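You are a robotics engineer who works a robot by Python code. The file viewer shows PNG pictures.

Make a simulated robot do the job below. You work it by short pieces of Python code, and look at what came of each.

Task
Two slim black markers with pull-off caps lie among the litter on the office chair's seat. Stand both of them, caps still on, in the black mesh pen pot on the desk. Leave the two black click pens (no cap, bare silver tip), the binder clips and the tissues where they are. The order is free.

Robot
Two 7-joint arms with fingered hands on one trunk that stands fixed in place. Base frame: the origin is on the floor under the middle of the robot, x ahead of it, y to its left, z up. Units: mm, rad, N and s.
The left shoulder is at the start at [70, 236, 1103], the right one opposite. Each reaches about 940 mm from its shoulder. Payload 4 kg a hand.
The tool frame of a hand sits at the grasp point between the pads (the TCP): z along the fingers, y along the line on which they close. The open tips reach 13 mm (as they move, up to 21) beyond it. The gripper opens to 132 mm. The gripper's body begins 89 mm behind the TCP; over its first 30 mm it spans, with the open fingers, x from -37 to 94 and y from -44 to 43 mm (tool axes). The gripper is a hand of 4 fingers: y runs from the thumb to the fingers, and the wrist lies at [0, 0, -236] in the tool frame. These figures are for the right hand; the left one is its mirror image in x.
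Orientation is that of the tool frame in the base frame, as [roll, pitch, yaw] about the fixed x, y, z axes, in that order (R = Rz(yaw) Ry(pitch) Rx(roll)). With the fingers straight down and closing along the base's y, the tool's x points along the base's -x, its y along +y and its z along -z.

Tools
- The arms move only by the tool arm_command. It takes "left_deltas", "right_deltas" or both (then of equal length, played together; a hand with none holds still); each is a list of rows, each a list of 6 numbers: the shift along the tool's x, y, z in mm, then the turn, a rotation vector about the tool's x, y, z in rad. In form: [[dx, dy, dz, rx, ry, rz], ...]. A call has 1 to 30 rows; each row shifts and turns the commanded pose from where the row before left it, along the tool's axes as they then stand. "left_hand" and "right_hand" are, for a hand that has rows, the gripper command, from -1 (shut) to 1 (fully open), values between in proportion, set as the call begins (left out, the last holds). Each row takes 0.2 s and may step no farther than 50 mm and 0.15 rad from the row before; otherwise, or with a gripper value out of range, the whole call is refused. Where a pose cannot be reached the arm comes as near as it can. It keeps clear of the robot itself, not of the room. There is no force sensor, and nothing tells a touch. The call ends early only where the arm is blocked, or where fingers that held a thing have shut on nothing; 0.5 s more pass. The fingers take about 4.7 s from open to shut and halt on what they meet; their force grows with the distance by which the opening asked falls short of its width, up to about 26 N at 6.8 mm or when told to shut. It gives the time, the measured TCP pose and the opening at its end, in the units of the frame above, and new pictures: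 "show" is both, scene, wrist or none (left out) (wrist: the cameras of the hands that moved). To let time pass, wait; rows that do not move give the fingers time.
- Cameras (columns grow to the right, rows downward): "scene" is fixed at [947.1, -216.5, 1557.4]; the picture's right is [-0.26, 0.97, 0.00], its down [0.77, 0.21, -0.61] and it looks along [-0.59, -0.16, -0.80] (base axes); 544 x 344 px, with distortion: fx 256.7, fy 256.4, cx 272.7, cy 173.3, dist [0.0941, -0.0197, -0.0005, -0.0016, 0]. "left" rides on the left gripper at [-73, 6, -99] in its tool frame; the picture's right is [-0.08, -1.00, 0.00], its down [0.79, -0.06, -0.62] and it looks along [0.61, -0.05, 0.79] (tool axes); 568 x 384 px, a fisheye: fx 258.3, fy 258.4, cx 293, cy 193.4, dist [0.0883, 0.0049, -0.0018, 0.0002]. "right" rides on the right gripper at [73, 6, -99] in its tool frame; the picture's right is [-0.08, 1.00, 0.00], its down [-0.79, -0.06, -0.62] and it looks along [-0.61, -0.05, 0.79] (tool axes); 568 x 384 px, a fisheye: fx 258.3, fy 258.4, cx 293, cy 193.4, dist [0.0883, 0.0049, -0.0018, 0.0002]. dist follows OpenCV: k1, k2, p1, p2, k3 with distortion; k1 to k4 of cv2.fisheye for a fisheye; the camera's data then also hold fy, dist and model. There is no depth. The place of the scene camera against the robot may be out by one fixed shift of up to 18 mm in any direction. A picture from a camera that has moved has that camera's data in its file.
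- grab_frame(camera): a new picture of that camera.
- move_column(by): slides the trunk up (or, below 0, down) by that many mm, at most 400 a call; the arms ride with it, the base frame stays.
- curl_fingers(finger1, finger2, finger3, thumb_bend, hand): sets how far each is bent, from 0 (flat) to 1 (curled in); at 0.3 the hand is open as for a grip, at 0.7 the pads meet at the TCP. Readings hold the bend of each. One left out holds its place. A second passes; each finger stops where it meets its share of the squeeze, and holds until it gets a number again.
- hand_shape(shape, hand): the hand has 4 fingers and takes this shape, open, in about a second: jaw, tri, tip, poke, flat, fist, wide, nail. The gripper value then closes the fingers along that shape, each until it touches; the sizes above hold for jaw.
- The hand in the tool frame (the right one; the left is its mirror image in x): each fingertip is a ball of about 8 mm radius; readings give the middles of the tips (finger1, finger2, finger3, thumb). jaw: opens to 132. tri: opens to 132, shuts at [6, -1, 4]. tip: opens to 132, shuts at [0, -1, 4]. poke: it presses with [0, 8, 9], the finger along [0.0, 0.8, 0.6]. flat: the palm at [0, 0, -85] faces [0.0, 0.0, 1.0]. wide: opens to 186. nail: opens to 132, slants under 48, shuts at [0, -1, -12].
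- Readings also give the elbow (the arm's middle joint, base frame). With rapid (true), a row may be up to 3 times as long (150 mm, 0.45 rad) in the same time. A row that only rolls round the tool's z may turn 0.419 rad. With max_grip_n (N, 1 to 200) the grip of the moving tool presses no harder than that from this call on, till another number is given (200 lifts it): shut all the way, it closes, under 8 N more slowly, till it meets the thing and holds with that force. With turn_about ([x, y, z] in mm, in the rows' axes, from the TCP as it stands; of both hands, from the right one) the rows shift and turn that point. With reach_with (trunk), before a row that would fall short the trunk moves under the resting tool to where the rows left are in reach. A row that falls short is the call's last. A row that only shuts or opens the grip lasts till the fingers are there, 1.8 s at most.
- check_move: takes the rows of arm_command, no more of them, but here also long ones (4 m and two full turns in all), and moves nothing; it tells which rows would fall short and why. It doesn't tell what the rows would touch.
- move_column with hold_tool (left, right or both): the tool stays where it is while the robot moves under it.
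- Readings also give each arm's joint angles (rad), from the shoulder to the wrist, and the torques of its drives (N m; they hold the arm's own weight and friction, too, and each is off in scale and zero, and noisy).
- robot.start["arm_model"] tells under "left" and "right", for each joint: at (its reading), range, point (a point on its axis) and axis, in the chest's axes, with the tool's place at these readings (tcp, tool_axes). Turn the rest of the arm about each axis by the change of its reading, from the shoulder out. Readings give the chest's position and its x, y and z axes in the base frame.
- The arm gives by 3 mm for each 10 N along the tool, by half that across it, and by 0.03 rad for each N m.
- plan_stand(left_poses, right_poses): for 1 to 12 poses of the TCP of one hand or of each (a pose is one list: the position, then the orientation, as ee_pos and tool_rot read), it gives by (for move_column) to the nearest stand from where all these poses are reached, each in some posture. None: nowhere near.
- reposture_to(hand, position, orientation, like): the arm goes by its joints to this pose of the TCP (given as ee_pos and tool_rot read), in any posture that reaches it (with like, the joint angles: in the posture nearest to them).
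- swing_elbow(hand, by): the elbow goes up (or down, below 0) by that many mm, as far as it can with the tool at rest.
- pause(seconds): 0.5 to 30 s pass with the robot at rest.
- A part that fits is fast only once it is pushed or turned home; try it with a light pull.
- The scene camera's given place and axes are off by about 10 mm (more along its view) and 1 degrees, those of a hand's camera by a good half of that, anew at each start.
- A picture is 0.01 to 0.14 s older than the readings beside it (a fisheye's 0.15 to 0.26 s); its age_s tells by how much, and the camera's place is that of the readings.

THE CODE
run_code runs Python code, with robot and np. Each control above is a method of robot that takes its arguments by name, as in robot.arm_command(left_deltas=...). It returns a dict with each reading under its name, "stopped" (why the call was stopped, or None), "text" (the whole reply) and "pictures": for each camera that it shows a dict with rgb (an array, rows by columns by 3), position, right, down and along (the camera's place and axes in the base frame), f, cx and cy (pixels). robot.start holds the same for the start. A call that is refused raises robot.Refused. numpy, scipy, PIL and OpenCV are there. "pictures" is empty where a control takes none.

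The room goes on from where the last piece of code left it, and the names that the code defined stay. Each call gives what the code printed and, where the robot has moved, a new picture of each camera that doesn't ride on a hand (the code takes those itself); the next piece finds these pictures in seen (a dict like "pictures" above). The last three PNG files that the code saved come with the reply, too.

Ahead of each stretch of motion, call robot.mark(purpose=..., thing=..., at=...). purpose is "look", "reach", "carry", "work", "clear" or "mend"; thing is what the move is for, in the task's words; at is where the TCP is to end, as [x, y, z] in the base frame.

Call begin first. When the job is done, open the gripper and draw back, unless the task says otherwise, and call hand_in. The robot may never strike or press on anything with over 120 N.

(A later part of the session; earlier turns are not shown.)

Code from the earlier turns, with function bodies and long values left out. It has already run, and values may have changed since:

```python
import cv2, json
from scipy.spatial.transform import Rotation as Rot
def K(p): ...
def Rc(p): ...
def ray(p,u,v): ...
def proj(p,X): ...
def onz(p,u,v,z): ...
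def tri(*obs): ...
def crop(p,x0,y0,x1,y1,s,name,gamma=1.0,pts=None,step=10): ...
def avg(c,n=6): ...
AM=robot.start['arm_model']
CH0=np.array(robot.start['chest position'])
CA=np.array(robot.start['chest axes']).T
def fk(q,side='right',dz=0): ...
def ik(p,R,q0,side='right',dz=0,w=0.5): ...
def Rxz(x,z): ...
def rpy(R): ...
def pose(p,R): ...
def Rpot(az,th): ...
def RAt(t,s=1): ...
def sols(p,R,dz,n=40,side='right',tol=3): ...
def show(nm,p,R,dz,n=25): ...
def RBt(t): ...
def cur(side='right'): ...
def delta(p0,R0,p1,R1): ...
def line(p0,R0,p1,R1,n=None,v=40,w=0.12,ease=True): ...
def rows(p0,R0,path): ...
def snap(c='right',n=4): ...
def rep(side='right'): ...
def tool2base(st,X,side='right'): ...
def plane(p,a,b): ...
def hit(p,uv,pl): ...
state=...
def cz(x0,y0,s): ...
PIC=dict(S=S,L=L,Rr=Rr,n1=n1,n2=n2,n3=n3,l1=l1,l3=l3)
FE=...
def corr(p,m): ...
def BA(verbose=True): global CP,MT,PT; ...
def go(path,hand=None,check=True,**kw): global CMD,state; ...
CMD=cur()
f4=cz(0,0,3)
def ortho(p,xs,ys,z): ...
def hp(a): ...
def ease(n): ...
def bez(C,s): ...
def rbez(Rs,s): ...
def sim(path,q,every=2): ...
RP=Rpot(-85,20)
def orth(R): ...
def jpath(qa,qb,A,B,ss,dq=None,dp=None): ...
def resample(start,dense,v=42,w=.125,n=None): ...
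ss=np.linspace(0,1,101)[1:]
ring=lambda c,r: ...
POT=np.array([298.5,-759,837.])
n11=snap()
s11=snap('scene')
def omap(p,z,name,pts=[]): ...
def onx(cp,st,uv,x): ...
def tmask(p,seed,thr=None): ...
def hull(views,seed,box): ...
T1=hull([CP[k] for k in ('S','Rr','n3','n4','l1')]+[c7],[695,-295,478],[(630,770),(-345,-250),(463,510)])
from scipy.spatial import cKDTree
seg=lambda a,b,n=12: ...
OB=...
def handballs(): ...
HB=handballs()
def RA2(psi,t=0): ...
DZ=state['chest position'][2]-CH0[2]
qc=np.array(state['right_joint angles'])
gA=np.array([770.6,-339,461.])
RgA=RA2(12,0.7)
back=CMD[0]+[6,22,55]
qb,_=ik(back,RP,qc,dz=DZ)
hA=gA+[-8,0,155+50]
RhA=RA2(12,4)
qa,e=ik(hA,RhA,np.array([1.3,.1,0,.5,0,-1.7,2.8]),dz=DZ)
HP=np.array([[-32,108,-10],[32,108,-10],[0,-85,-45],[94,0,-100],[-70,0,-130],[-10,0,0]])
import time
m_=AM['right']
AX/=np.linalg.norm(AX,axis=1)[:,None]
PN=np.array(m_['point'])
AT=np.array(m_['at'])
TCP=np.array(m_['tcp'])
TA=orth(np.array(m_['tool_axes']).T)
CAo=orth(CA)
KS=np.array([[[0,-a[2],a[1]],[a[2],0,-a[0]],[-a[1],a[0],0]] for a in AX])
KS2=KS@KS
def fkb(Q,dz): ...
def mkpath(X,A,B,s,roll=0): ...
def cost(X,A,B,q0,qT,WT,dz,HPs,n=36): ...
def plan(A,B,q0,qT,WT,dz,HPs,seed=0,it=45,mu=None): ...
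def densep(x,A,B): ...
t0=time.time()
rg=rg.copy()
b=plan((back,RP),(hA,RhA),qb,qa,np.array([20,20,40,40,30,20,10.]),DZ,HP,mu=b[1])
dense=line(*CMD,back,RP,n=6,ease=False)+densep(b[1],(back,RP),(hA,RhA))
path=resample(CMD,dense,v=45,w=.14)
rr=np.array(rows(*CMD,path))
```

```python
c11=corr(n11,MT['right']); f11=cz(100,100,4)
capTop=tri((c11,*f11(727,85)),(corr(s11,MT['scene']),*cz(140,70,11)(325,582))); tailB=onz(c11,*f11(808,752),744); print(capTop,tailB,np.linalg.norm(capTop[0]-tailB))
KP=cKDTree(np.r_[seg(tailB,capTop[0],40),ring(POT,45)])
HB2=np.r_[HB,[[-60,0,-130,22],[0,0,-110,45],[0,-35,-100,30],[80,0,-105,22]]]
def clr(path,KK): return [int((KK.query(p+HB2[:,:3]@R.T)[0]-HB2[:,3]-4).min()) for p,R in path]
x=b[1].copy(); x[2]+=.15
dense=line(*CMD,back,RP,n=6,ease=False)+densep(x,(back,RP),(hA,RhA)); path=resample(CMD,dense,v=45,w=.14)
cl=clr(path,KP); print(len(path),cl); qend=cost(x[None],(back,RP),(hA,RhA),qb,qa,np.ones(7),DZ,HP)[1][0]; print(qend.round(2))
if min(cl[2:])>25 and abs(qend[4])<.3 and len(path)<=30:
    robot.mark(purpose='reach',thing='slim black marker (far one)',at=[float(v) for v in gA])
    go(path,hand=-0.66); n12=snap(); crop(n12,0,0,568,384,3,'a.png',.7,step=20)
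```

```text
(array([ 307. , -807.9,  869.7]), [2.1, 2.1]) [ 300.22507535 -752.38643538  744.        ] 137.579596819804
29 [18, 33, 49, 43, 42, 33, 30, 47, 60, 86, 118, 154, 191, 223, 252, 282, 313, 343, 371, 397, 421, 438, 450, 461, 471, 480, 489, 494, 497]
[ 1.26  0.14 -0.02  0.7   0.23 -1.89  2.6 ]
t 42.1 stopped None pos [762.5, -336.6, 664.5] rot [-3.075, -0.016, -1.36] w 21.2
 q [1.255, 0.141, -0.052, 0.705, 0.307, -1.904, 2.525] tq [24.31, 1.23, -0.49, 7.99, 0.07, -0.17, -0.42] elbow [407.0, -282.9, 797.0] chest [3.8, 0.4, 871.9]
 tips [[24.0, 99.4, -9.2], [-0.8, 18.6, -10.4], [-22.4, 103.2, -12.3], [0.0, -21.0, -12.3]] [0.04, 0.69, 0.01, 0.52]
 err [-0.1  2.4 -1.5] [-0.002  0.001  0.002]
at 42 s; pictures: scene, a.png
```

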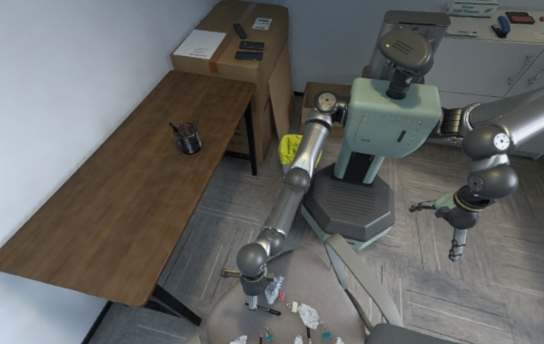

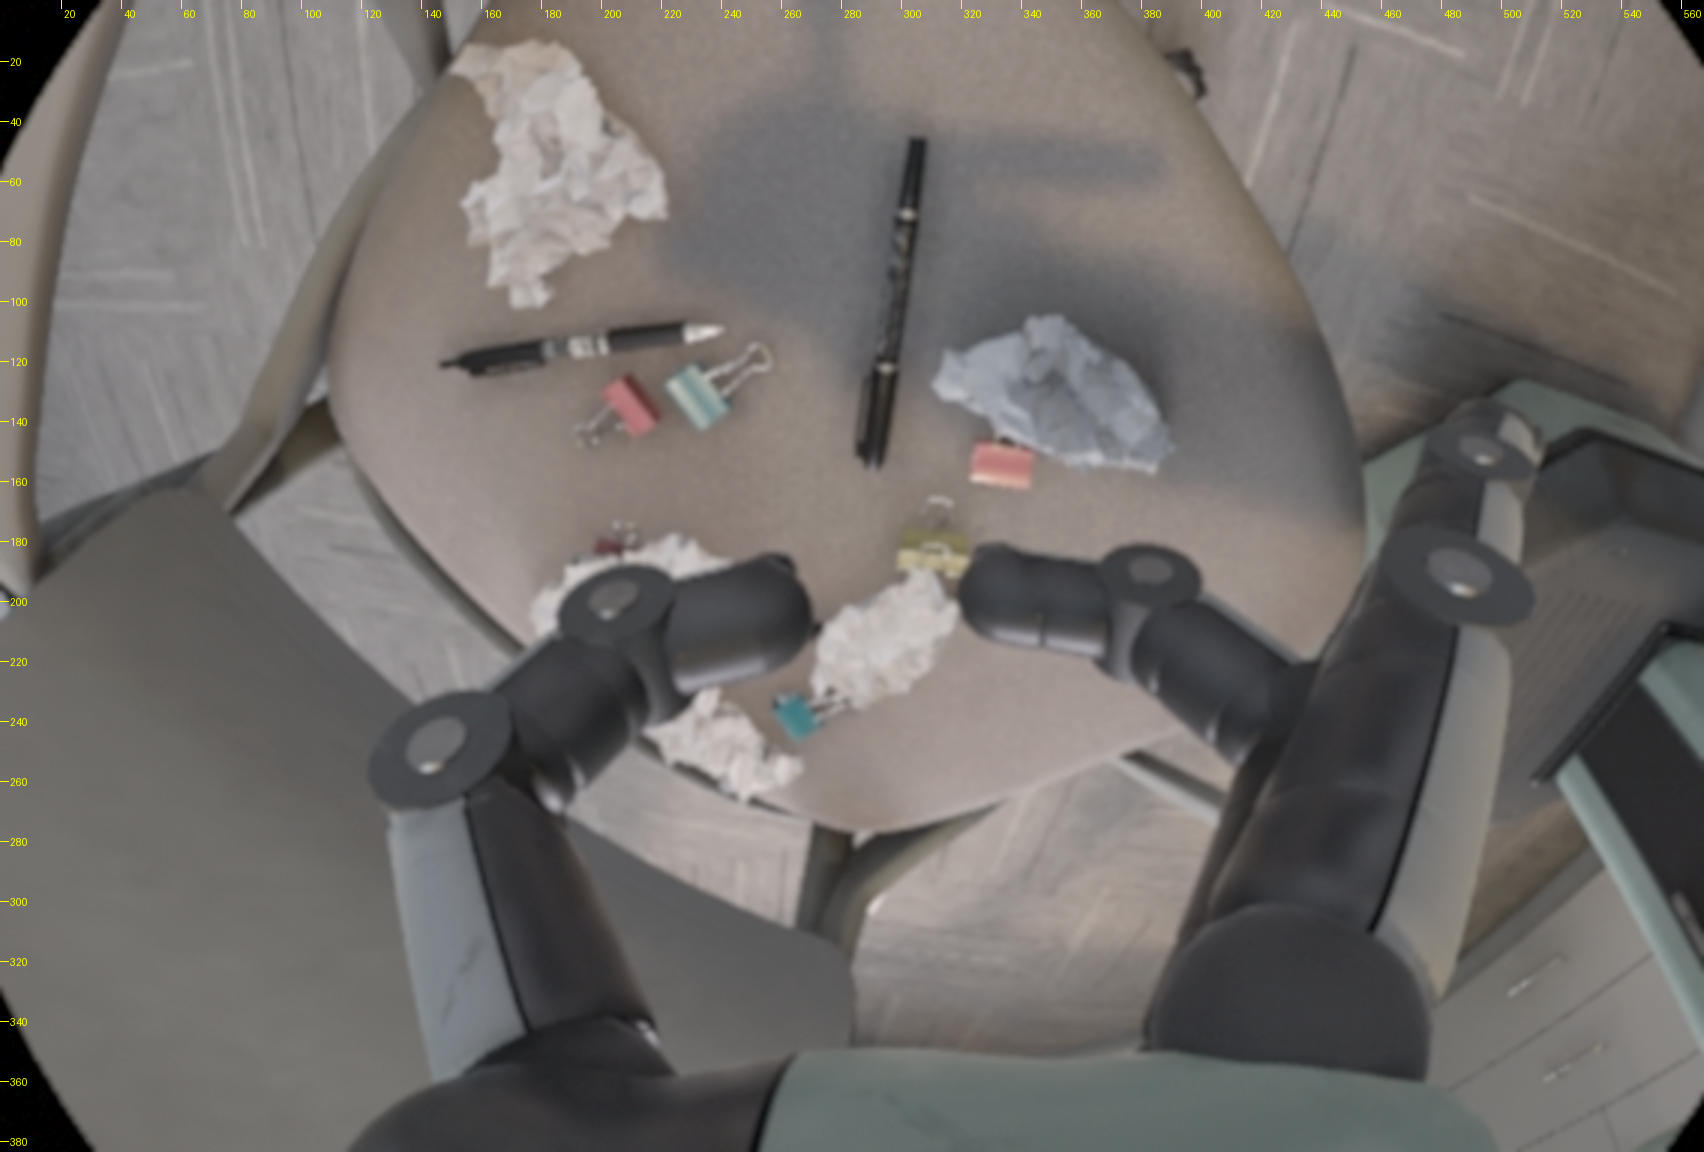

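```python
z0=state['chest position'][2]
state=robot.move_column(by=-155); rep(); print(state['left_ee_pos'])
CMD=(CMD[0]+[0,0,-155],CMD[1]); DZ=state['chest position'][2]-CH0[2]
n13=snap('right',8); c13=corr(n13,MT['right'])
crop(n13,0,0,568,384,3,'a.png',.7,step=20,pts=proj(c13,[PT[k] for k in ('Atail','Acap','Aring1','Aring2','red','teal1','pen1grip','pen1end')]))
```

```text
t 44.5 stopped None pos [763.1, -337.4, 510.5] rot [-3.073, -0.018, -1.358] w 21.2
 q [1.251, 0.141, -0.023, 0.716, 0.222, -1.902, 2.595] tq [24.36, 0.96, -0.5, 8.01, 0.09, 0.02, -0.27] elbow [407.1, -279.3, 639.5] chest [2.9, -0.4, 717.6]
 tips [[24.0, 99.4, -9.2], [-0.8, 18.6, -10.4], [-22.4, 103.2, -12.3], [0.0, -21.0, -12.3]] [0.04, 0.69, 0.01, 0.52]
[518.1, 131.7, 694.5]
at 45 s; pictures: scene, a.png
```

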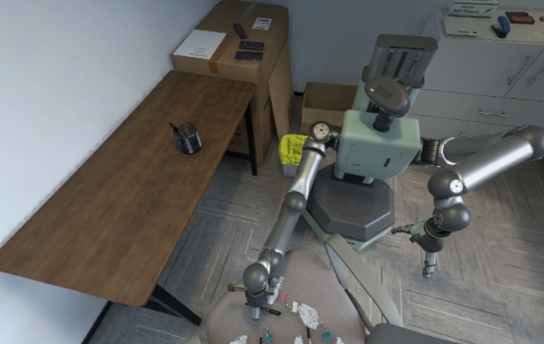

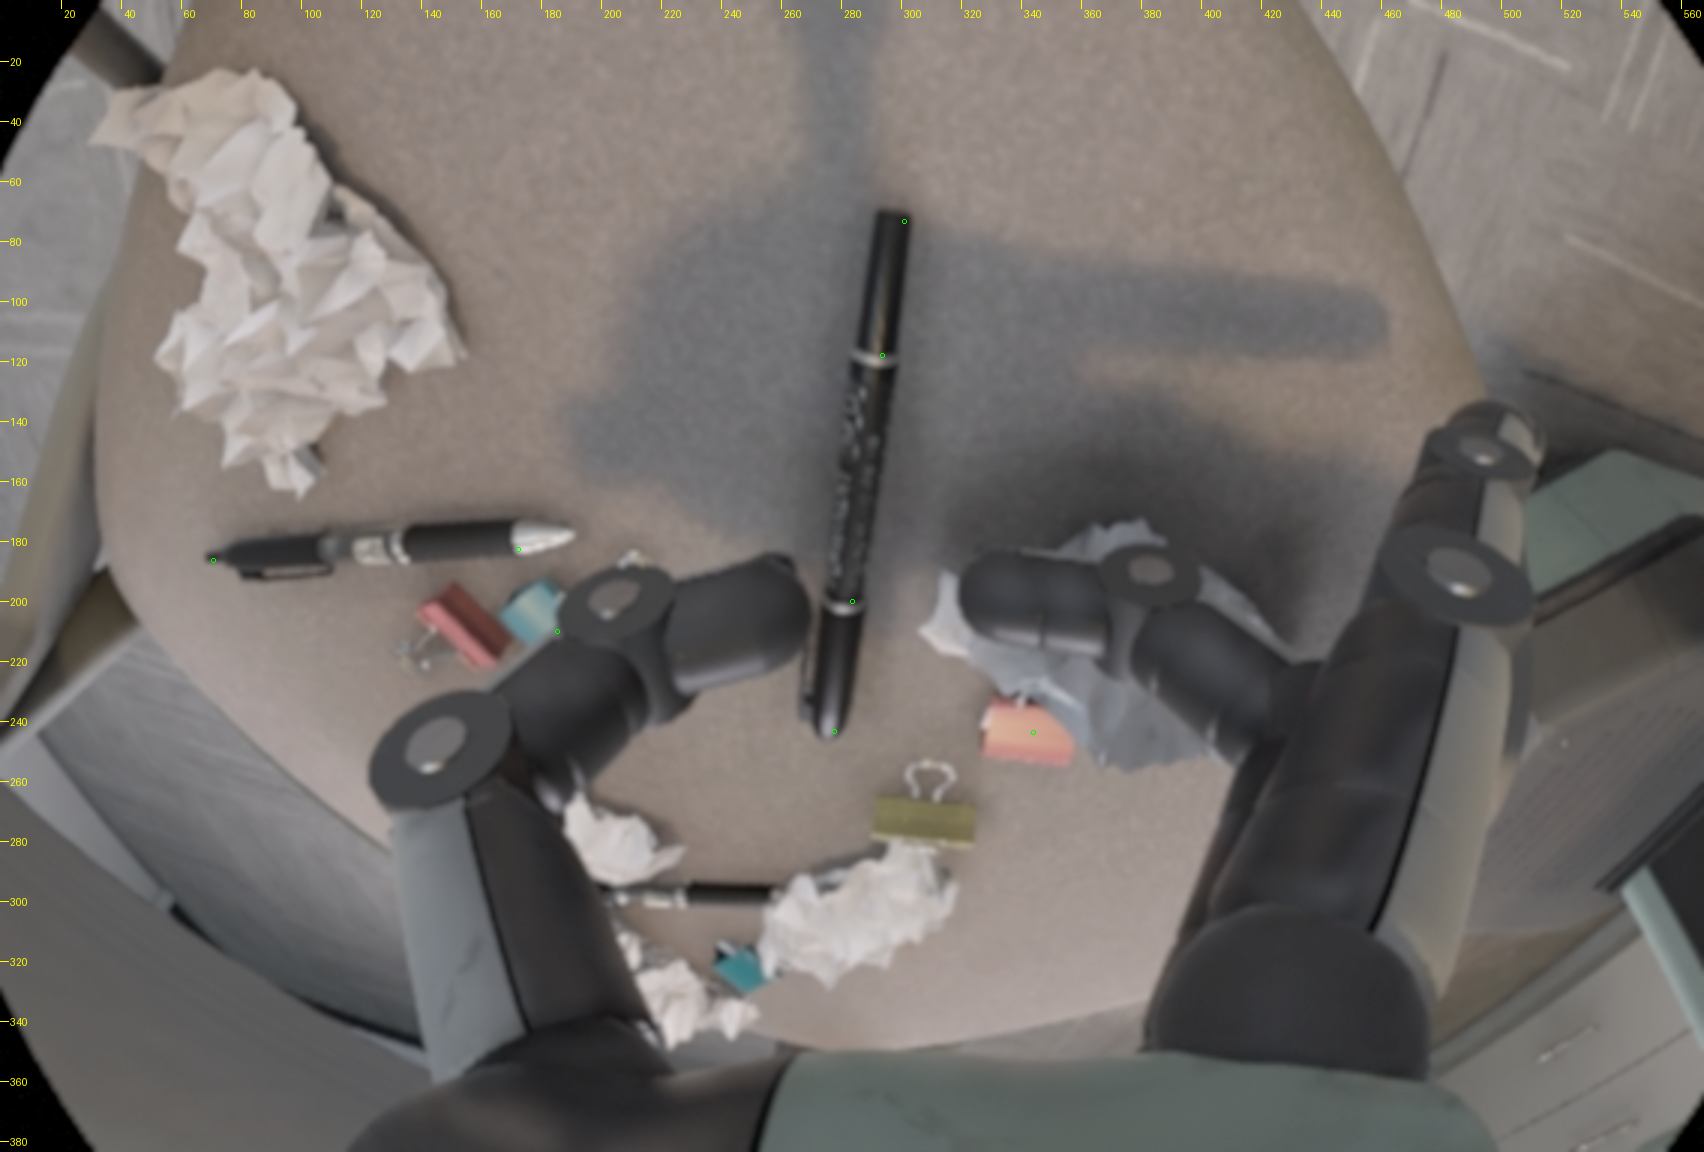

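```python
PIC['n12']=n12;PIC['n13']=n13
for k,uv in dict(Atail=(918,138),Aring1=(907,214),Aring2=(886,368),Acap=(874,467),red=(1002,465),teal1=(699,397),pen1grip=(685,332),pen1end=(440,365),teal2=(796,716)).items(): FE[k]['n12']=f4(*uv)
for k,uv in dict(Atail=(894,211),Aring1=(875,357),Aring2=(845,605),Acap=(828,736),red=(1028,734),pen1grip=(514,537),pen1end=(207,558),teal2=(740,968)).items(): FE[k]['n13']=f4(*uv)
BA()
for k in ('Atail','Aring1','Aring2','Acap'): print(k,onz(CP['n13'],*FE[k]['n13'],PT[k][2]).round(1),onz(corr(n13,MT['right']),*FE[k]['n13'],PT[k][2]).round(1))
poly=np.array([f4(*uv) for uv in [(931,385),(945,352),(1030,316),(1058,314),(1128,363),(1155,402),(1176,450),(1157,472),(1075,468),(965,415)]],np.float32)
uv=proj(CP['n12'],T1); keep=np.array([cv2.pointPolygonTest(poly,(float(u),float(v)),False)>=0 for u,v in uv]); print(keep.mean())
KD=cKDTree(np.r_[T1[keep],OB[len(T1):]])
for y0 in (-330,-334,-338,-342):
    print(y0,[(psi,round(float((KD.query(np.array([771.5,y0,461])+HB[:,:3]@RA2(psi).T)[0]-HB[:,3]).min()),1)) for psi in (0,4,8,12,16)])
xs=np.arange(650,830,.7);ys=np.arange(-420,-320,.7);zs=np.arange(450,476,.5);sc=[]
for z in zs:
    a_=hp(ortho(CP['n4'],xs,ys,z));b_=hp(ortho(CP['n13'],xs,ys,z));G=lambda v:cv2.GaussianBlur(v,(0,0),12)
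    sc.append(G(a_*b_)/np.sqrt(G(a_*a_)*G(b_*b_)+1e-16))
sc=np.array(sc)
for y in range(-410,-325,20):
    j=int((y+420)/.7); print(y,' '.join('%d:%.1f(%.1f)'%(x,zs[sc[:,j,int((x-650)/.7)].argmax()],sc[:,j,int((x-650)/.7)].max()) for x in range(665,830,20)))
print(robot.check_move(right_deltas=rows(*CMD,line(*CMD,np.array([772,-339,460.]),RgA,n=5)))['text'])
```

```text
cost 54.243998107153566 322
scene [-9.75390e+00  1.79900e-01  1.22671e+01 -4.10000e-03 -2.00000e-04
  1.04000e-02]
left [ 4.7880e-01 -3.4901e+00  1.0864e+00  2.2000e-03  9.2000e-03  8.3000e-03]
right [ 1.3791e+00 -7.8610e-01 -7.1720e+00  7.2000e-03 -1.1700e-02 -3.1000e-03]
Atail [ 772.5 -388.1  467.5] [0.6 0.7 1. ] {'S': 0.3, 'Rr': 0.1, 'n1': 0.4, 'n2': 0.7, 'n3': 0.5, 'l1': 0.4, 'l3': 0.2, 'n4': 0.2, 'n12': 0.7, 'n13': 0.9}
Acap [ 770.9 -249.   469.7] [0.6 0.7 1.1] {'S': 0.2, 'Rr': 0.6, 'n1': 0.4, 'n2': 0.9, 'n3': 0.6, 'l1': 0.3, 'l3': 0.4, 'n12': 0.3, 'n13': 1.1}
Aring1 [ 772.  -359.7  468.5] [0.6 0.6 0.9] {'S': 0.3, 'Rr': 0.3, 'n1': 0.3, 'n2': 0.2, 'n3': 0.5, 'n4': 0.7, 'n12': 0.8, 'n13': 0.3}
Aring2 [ 771.1 -297.   469.9] [0.6 0.6 1. ] {'S': 0.3, 'Rr': 0.6, 'n1': 0.6, 'n2': 0.4, 'n3': 0.6, 'n4': 1.3, 'n12': 1.0, 'n13': 0.6}
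Bcap [ 619.5 -247.8  469.9] [0.6 0.6 1.5] {'S': 0.0, 'Rr': 0.6, 'n1': 0.6, 'n3': 0.5, 'l1': 0.3, 'l3': 0.3, 'L': 0.2, 'n4': 0.4}
Bring2 [ 657.9 -217.6  473.1] [0.9 0.7 1.6] {'S': 0.2, 'n3': 0.1, 'l1': 0.8, 'l3': 0.5, 'n4': 0.2}
Bring1 [ 705.5 -179.5  472.6] [1.  0.8 1.3] {'S': 0.2, 'n2': 0.4, 'n3': 0.4, 'l1': 0.3, 'l3': 1.8, 'n4': 0.3}
red [ 715.5 -258.7  467.7] [0.6 0.6 0.9] {'S': 0.2, 'Rr': 0.2, 'n1': 0.4, 'n2': 0.6, 'n3': 0.4, 'l1': 0.2, 'l3': 0.2, 'n12': 0.4, 'n13': 0.3}
teal1 [ 850.7 -270.5  469. ] [0.9 0.7 1.3] {'S': 0.2, 'Rr': 0.1, 'n2': 0.0, 'n3': 0.4, 'l1': 0.3, 'l3': 0.1, 'n12': 0.3}
teal2 [795.2 -80.5 469.7] [0.9 0.9 1.2] {'S': 0.1, 'n1': 0.0, 'n2': 1.1, 'n3': 0.3, 'l1': 0.5, 'l3': 0.3, 'n4': 1.3, 'n12': 0.7, 'n13': 1.1}
pen1grip [ 857.9 -298.7  469. ] [1.  0.8 1.5] {'S': 1.0, 'Rr': 0.5, 'n2': 0.5, 'n3': 1.0, 'l1': 0.4, 'l3': 0.2, 'n4': 1.6, 'n12': 1.0, 'n13': 1.8}
pen1end [ 977.4 -271.9  468.7] [1.3 1.  1.5] {'Rr': 0.9, 'n2': 0.1, 'l1': 0.3, 'l3': 0.4, 'n12': 0.1, 'n13': 0.1}
rim [ 298.6 -758.2  834.3] [0.7 1.1 2.9] {'S': 0.1, 'Rr': 1.4, 'L': 0.8, 'n9': 0.4}
bot [ 300.  -758.2  743.6] [1.3 2.3 3.5] {'S': 0.7, 'Rr': 0.3, 'L': 0.2}
heldtail [ 301.1 -750.7  865.5] [0.8 1.4 5.5] {'n9': 0.1, 's9': 0.3}
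Atail [ 772.4 -388.6  467.5] [ 772.5 -388.6  467.5]
Aring1 [ 772.1 -359.5  468.5] [ 772.3 -359.4  468.5]
Aring2 [ 771.2 -296.4  469.9] [ 771.5 -296.2  469.9]
Acap [ 771.  -247.6  469.7] [ 771.4 -247.3  469.7]
0.8952358094323773
-330 [(0, -8.5), (4, -8.8), (8, -8.3), (12, -4.2), (16, 1.0)]
-334 [(0, -8.5), (4, -8.4), (8, -5.5), (12, -0.5), (16, 4.4)]
-338 [(0, -8.5), (4, -7.2), (8, -2.1), (12, 2.9), (16, 8.0)]
-342 [(0, -8.5), (4, -3.8), (8, 1.2), (12, 6.6), (16, 11.8)]
-410 665:456.0(0.4) 685:453.5(0.2) 705:461.5(0.3) 725:461.0(0.1) 745:461.5(0.1) 765:462.0(0.3) 785:462.5(0.1) 805:462.5(0.5) 825:462.5(0.6)
-390 665:457.5(0.5) 685:461.5(0.3) 705:461.5(0.4) 725:461.5(0.4) 745:462.0(0.5) 765:466.5(0.5) 785:469.0(0.4) 805:462.5(0.4) 825:462.5(0.4)
-370 665:461.0(0.3) 685:461.5(0.2) 705:461.5(0.2) 725:462.0(0.3) 745:462.0(0.6) 765:462.5(0.5) 785:469.0(0.5) 805:462.5(0.4) 825:462.5(0.4)
-350 665:461.5(0.3) 685:461.5(0.3) 705:462.0(0.3) 725:462.0(0.3) 745:462.0(0.5) 765:466.0(0.6) 785:472.5(0.3) 805:462.5(0.4) 825:462.0(0.3)
-330 665:461.5(0.4) 685:461.5(0.4) 705:462.5(0.4) 725:454.5(0.2) 745:465.0(0.3) 765:466.5(0.5) 785:473.0(0.4) 805:462.5(0.4) 825:462.0(0.4)
every row is in reach
right fingertips at the last pose, as now bent (base frame): [[680.0, -382.0, 467.0], [754.0, -343.0, 469.0], [667.0, -338.0, 470.0], [793.0, -334.0, 472.0]]
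at 45 s; pictures: scene
```

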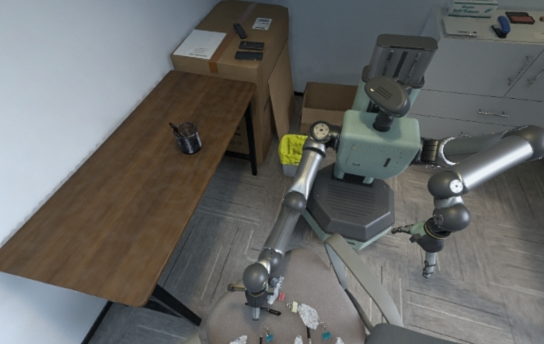

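```python
RgA=RA2(12,0.3); gA=np.array([770.5,-340.5,460.])
path=[(np.array([765,-339.7,503]),RA2(12,3)),(np.array([768.3,-340.3,490]),RA2(12,1.6)),(gA+[-.3,0,17],RA2(12,.6)),(gA+[0,0,8],RgA),(gA+[0,0,3],RgA),(gA,RgA)]
go(path); n14=snap(); crop(n14,0,0,568,384,3,'a.png',.6,step=20)
l14=snap('left'); crop(l14,180,200,400,384,7,'b.png',.8)
```

```text
t 46.2 stopped None pos [772.2, -339.9, 460.9] rot [-3.139, -0.004, -1.359] w 22.4
 q [1.403, 0.131, 0.003, 0.278, 0.154, -1.679, 2.648] tq [23.0, 1.01, -0.69, 7.44, 0.2, 0.11, -0.32] elbow [418.0, -281.3, 693.4] chest [2.6, -0.2, 717.6]
 tips [[23.0, 101.1, -10.9], [-0.3, 18.9, -10.9], [-22.4, 103.2, -12.3], [0.0, -21.0, -12.3]] [0.03, 0.69, 0.01, 0.52]
 err [1.7 0.6 0.9] [-0.003  0.002  0.002]
at 46 s; pictures: scene, a.png, b.png
```

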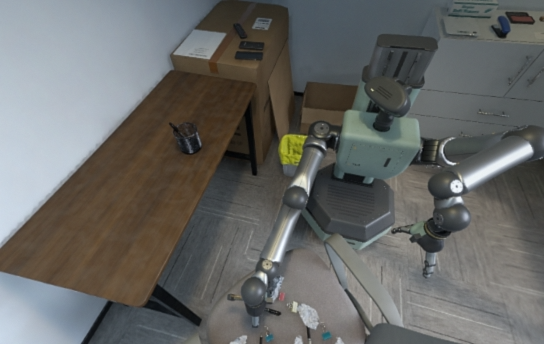

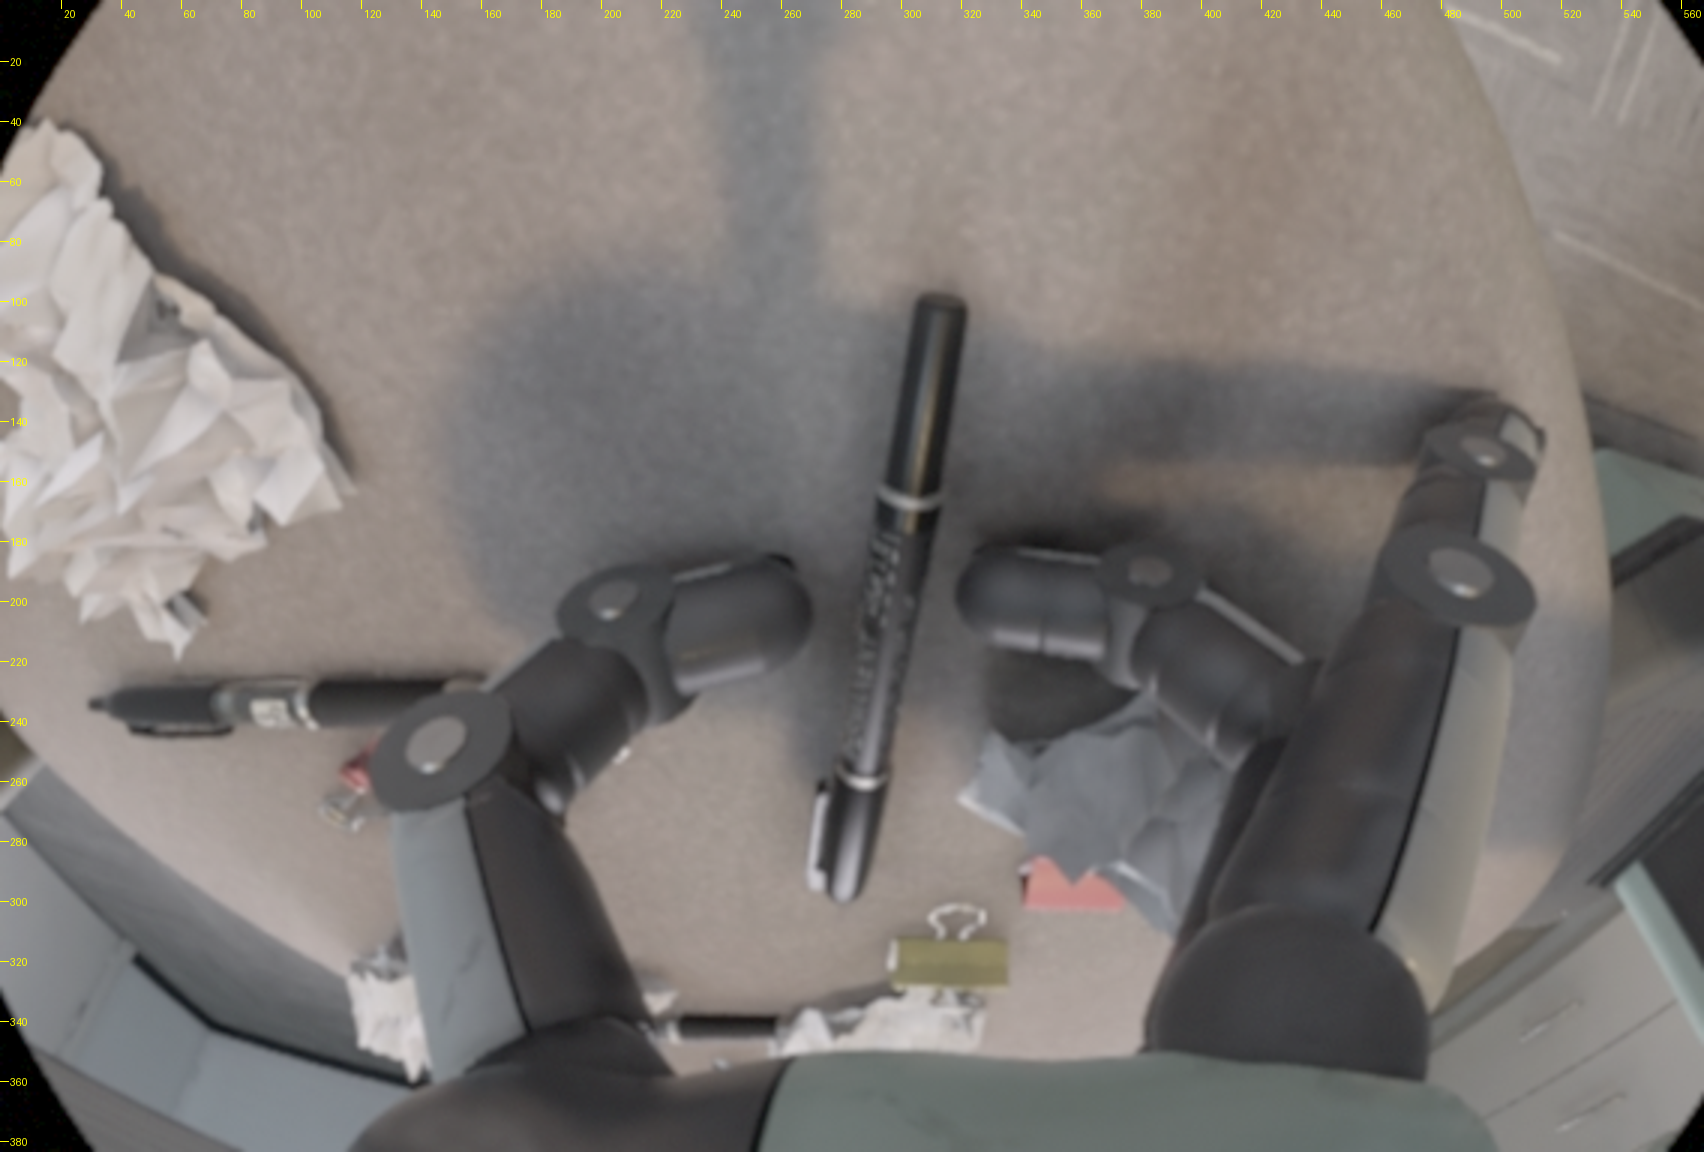

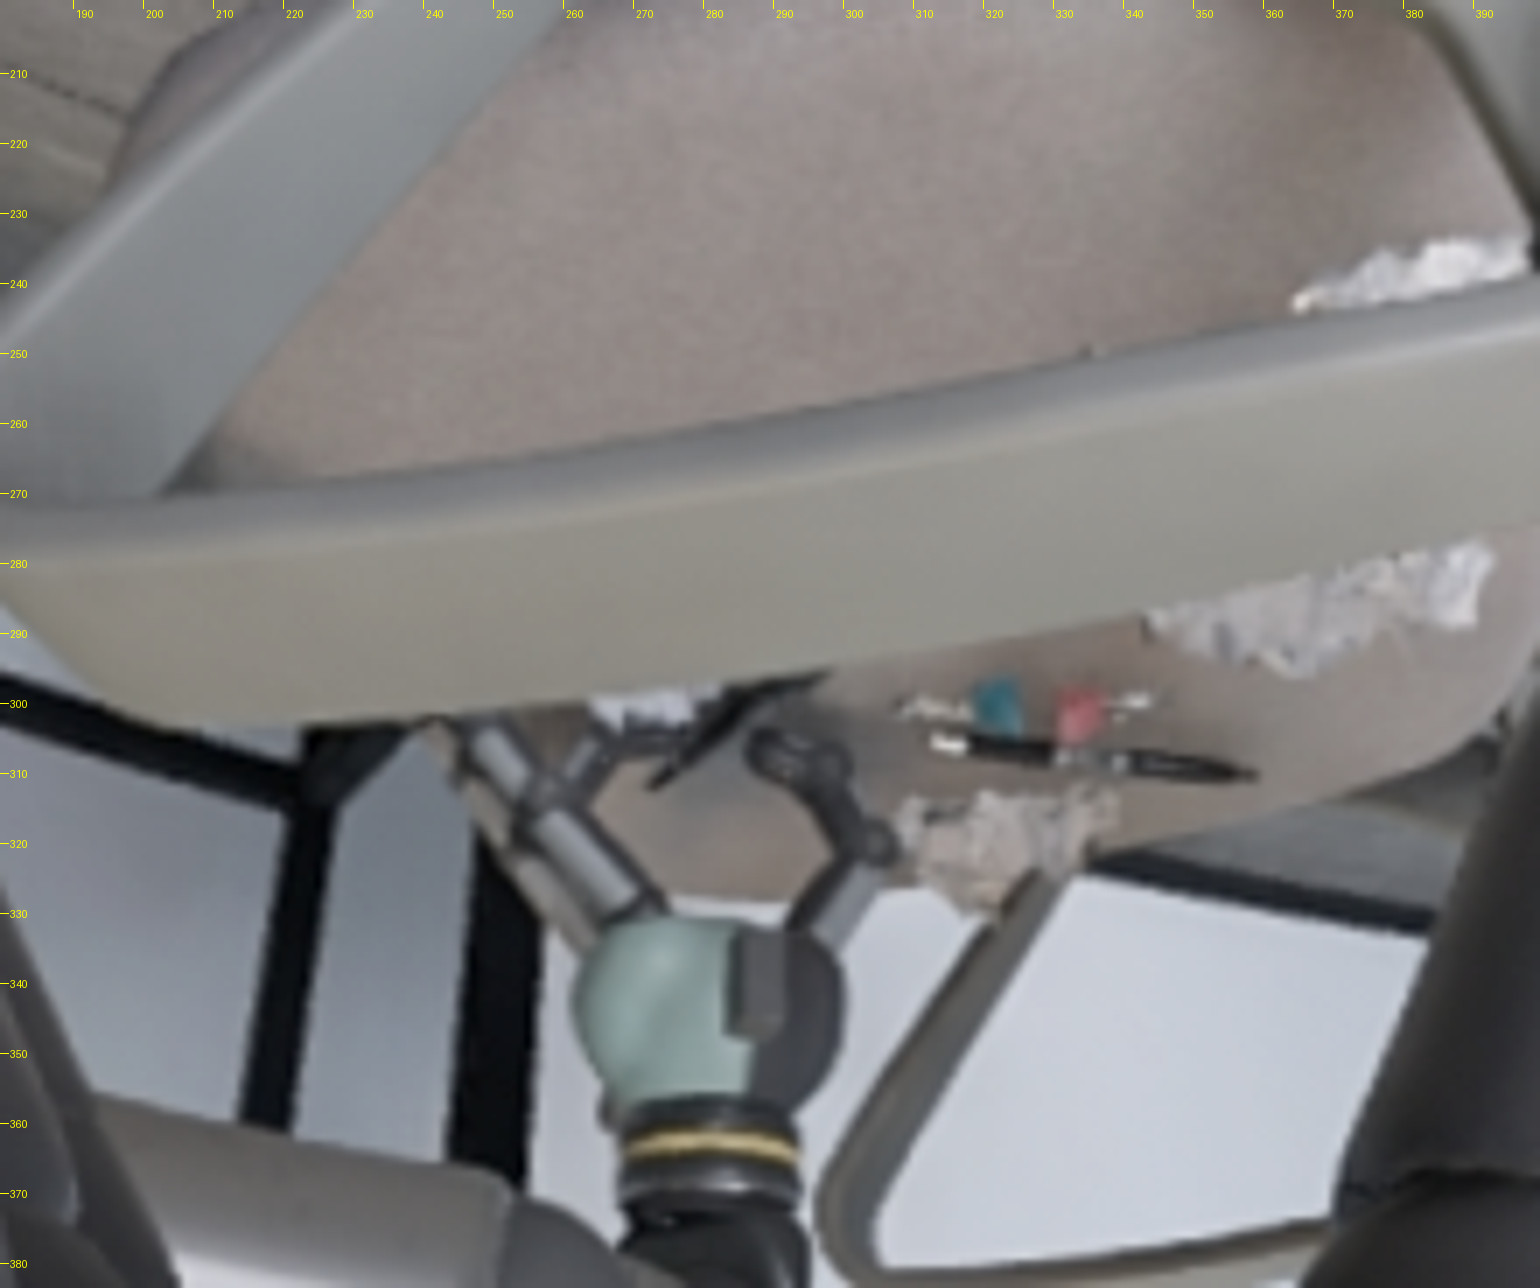

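```python
p=CMD[0].copy()
go([(p+[-.5,0,-2],RgA)]*3,hand=-1,max_grip_n=5)
n15=snap(); crop(n15,150,80,450,320,5,'a.png',.55)
```

```text
t 47.3 stopped None pos [772.1, -340.2, 460.6] rot [-3.134, -0.003, -1.357] w 7.9
 q [1.388, 0.129, 0.003, 0.309, 0.169, -1.689, 2.634] tq [21.01, 0.7, -0.85, 6.04, 0.07, 0.05, -0.33] elbow [413.1, -280.8, 683.1] chest [2.0, -0.5, 718.2]
 tips [[23.2, 101.3, -10.3], [-0.5, 9.5, -10.9], [-22.4, 103.2, -12.3], [0.4, -15.8, -13.0]] [0.01, 0.74, 0.01, 0.57]
 err [2.1 0.3 2.6] [-0.001 -0.003  0.004]
at 47 s; pictures: scene, a.png
```

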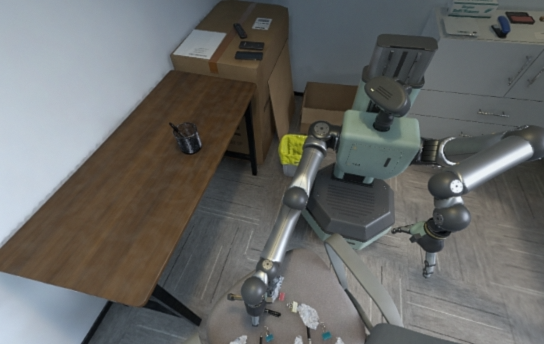

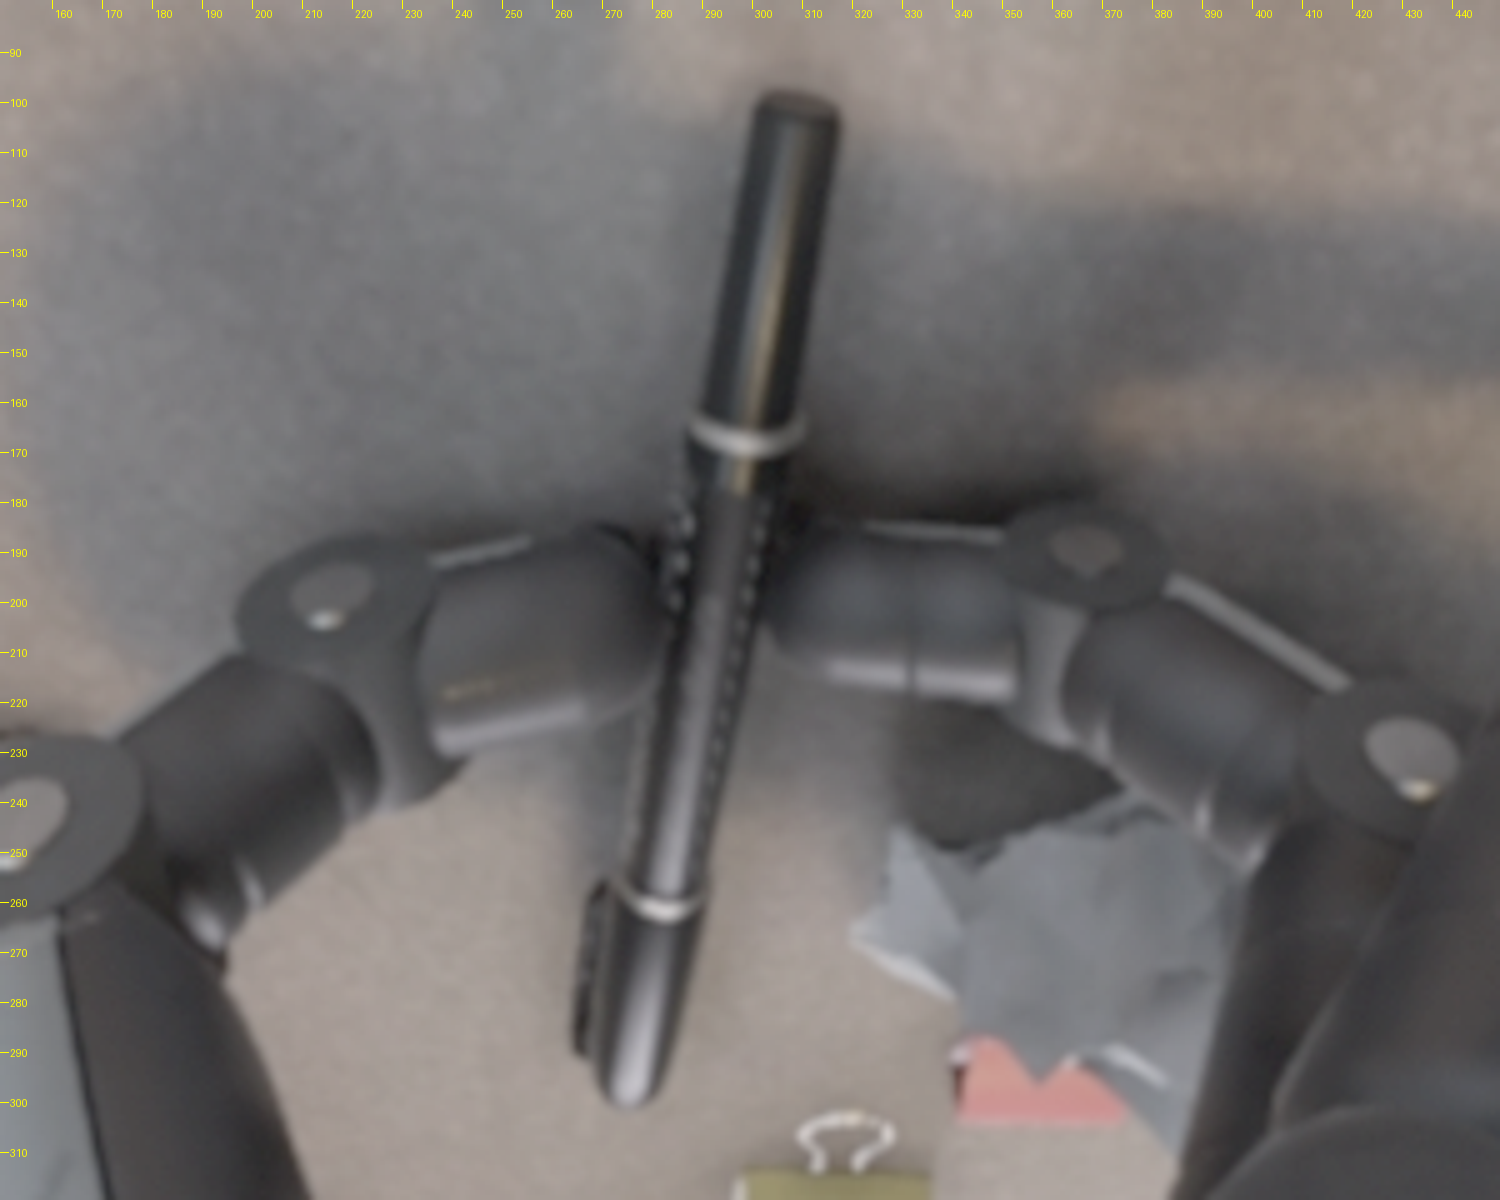

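```python
robot.mark(purpose='carry',thing='slim black marker (far one)',at=[285,-770,855])
p=CMD[0].copy()
go([(p+[dx,dy,h],RA2(12,t)) for dx,dy,h,t in [(0,0,.5,.3),(0,0,2,.3),(0,-.5,7,.3),(-.3,-1.5,15,.5),(-.8,-3,23,1),(-1.5,-4,31,1.7),(-2.5,-5,39,2.5),(-4,-6,47,3.5)]])
n16=snap(); crop(n16,0,0,568,384,3,'a.png',.65,step=20)
l16=snap('left'); crop(l16,180,250,400,384,7,'b.png',.8)
```

```text
t 49.4 stopped None pos [767.4, -343.6, 505.4] rot [-3.083, -0.014, -1.357] w 5.9
 q [1.288, 0.147, -0.028, 0.625, 0.264, -1.859, 2.546] tq [25.23, 0.45, -0.55, 8.03, -0.07, 0.05, -0.32] elbow [408.9, -286.0, 653.2] chest [3.9, 0.5, 718.6]
 tips [[23.1, 82.3, 0.6], [0.3, 9.6, -11.1], [-23.4, 87.2, 0.1], [0.7, -14.3, -12.9]] [0.23, 0.74, 0.17, 0.9]
 err [1.4 2.9 0.4] [-0.002  0.001  0.005]
at 49 s; pictures: scene, a.png, b.png
```

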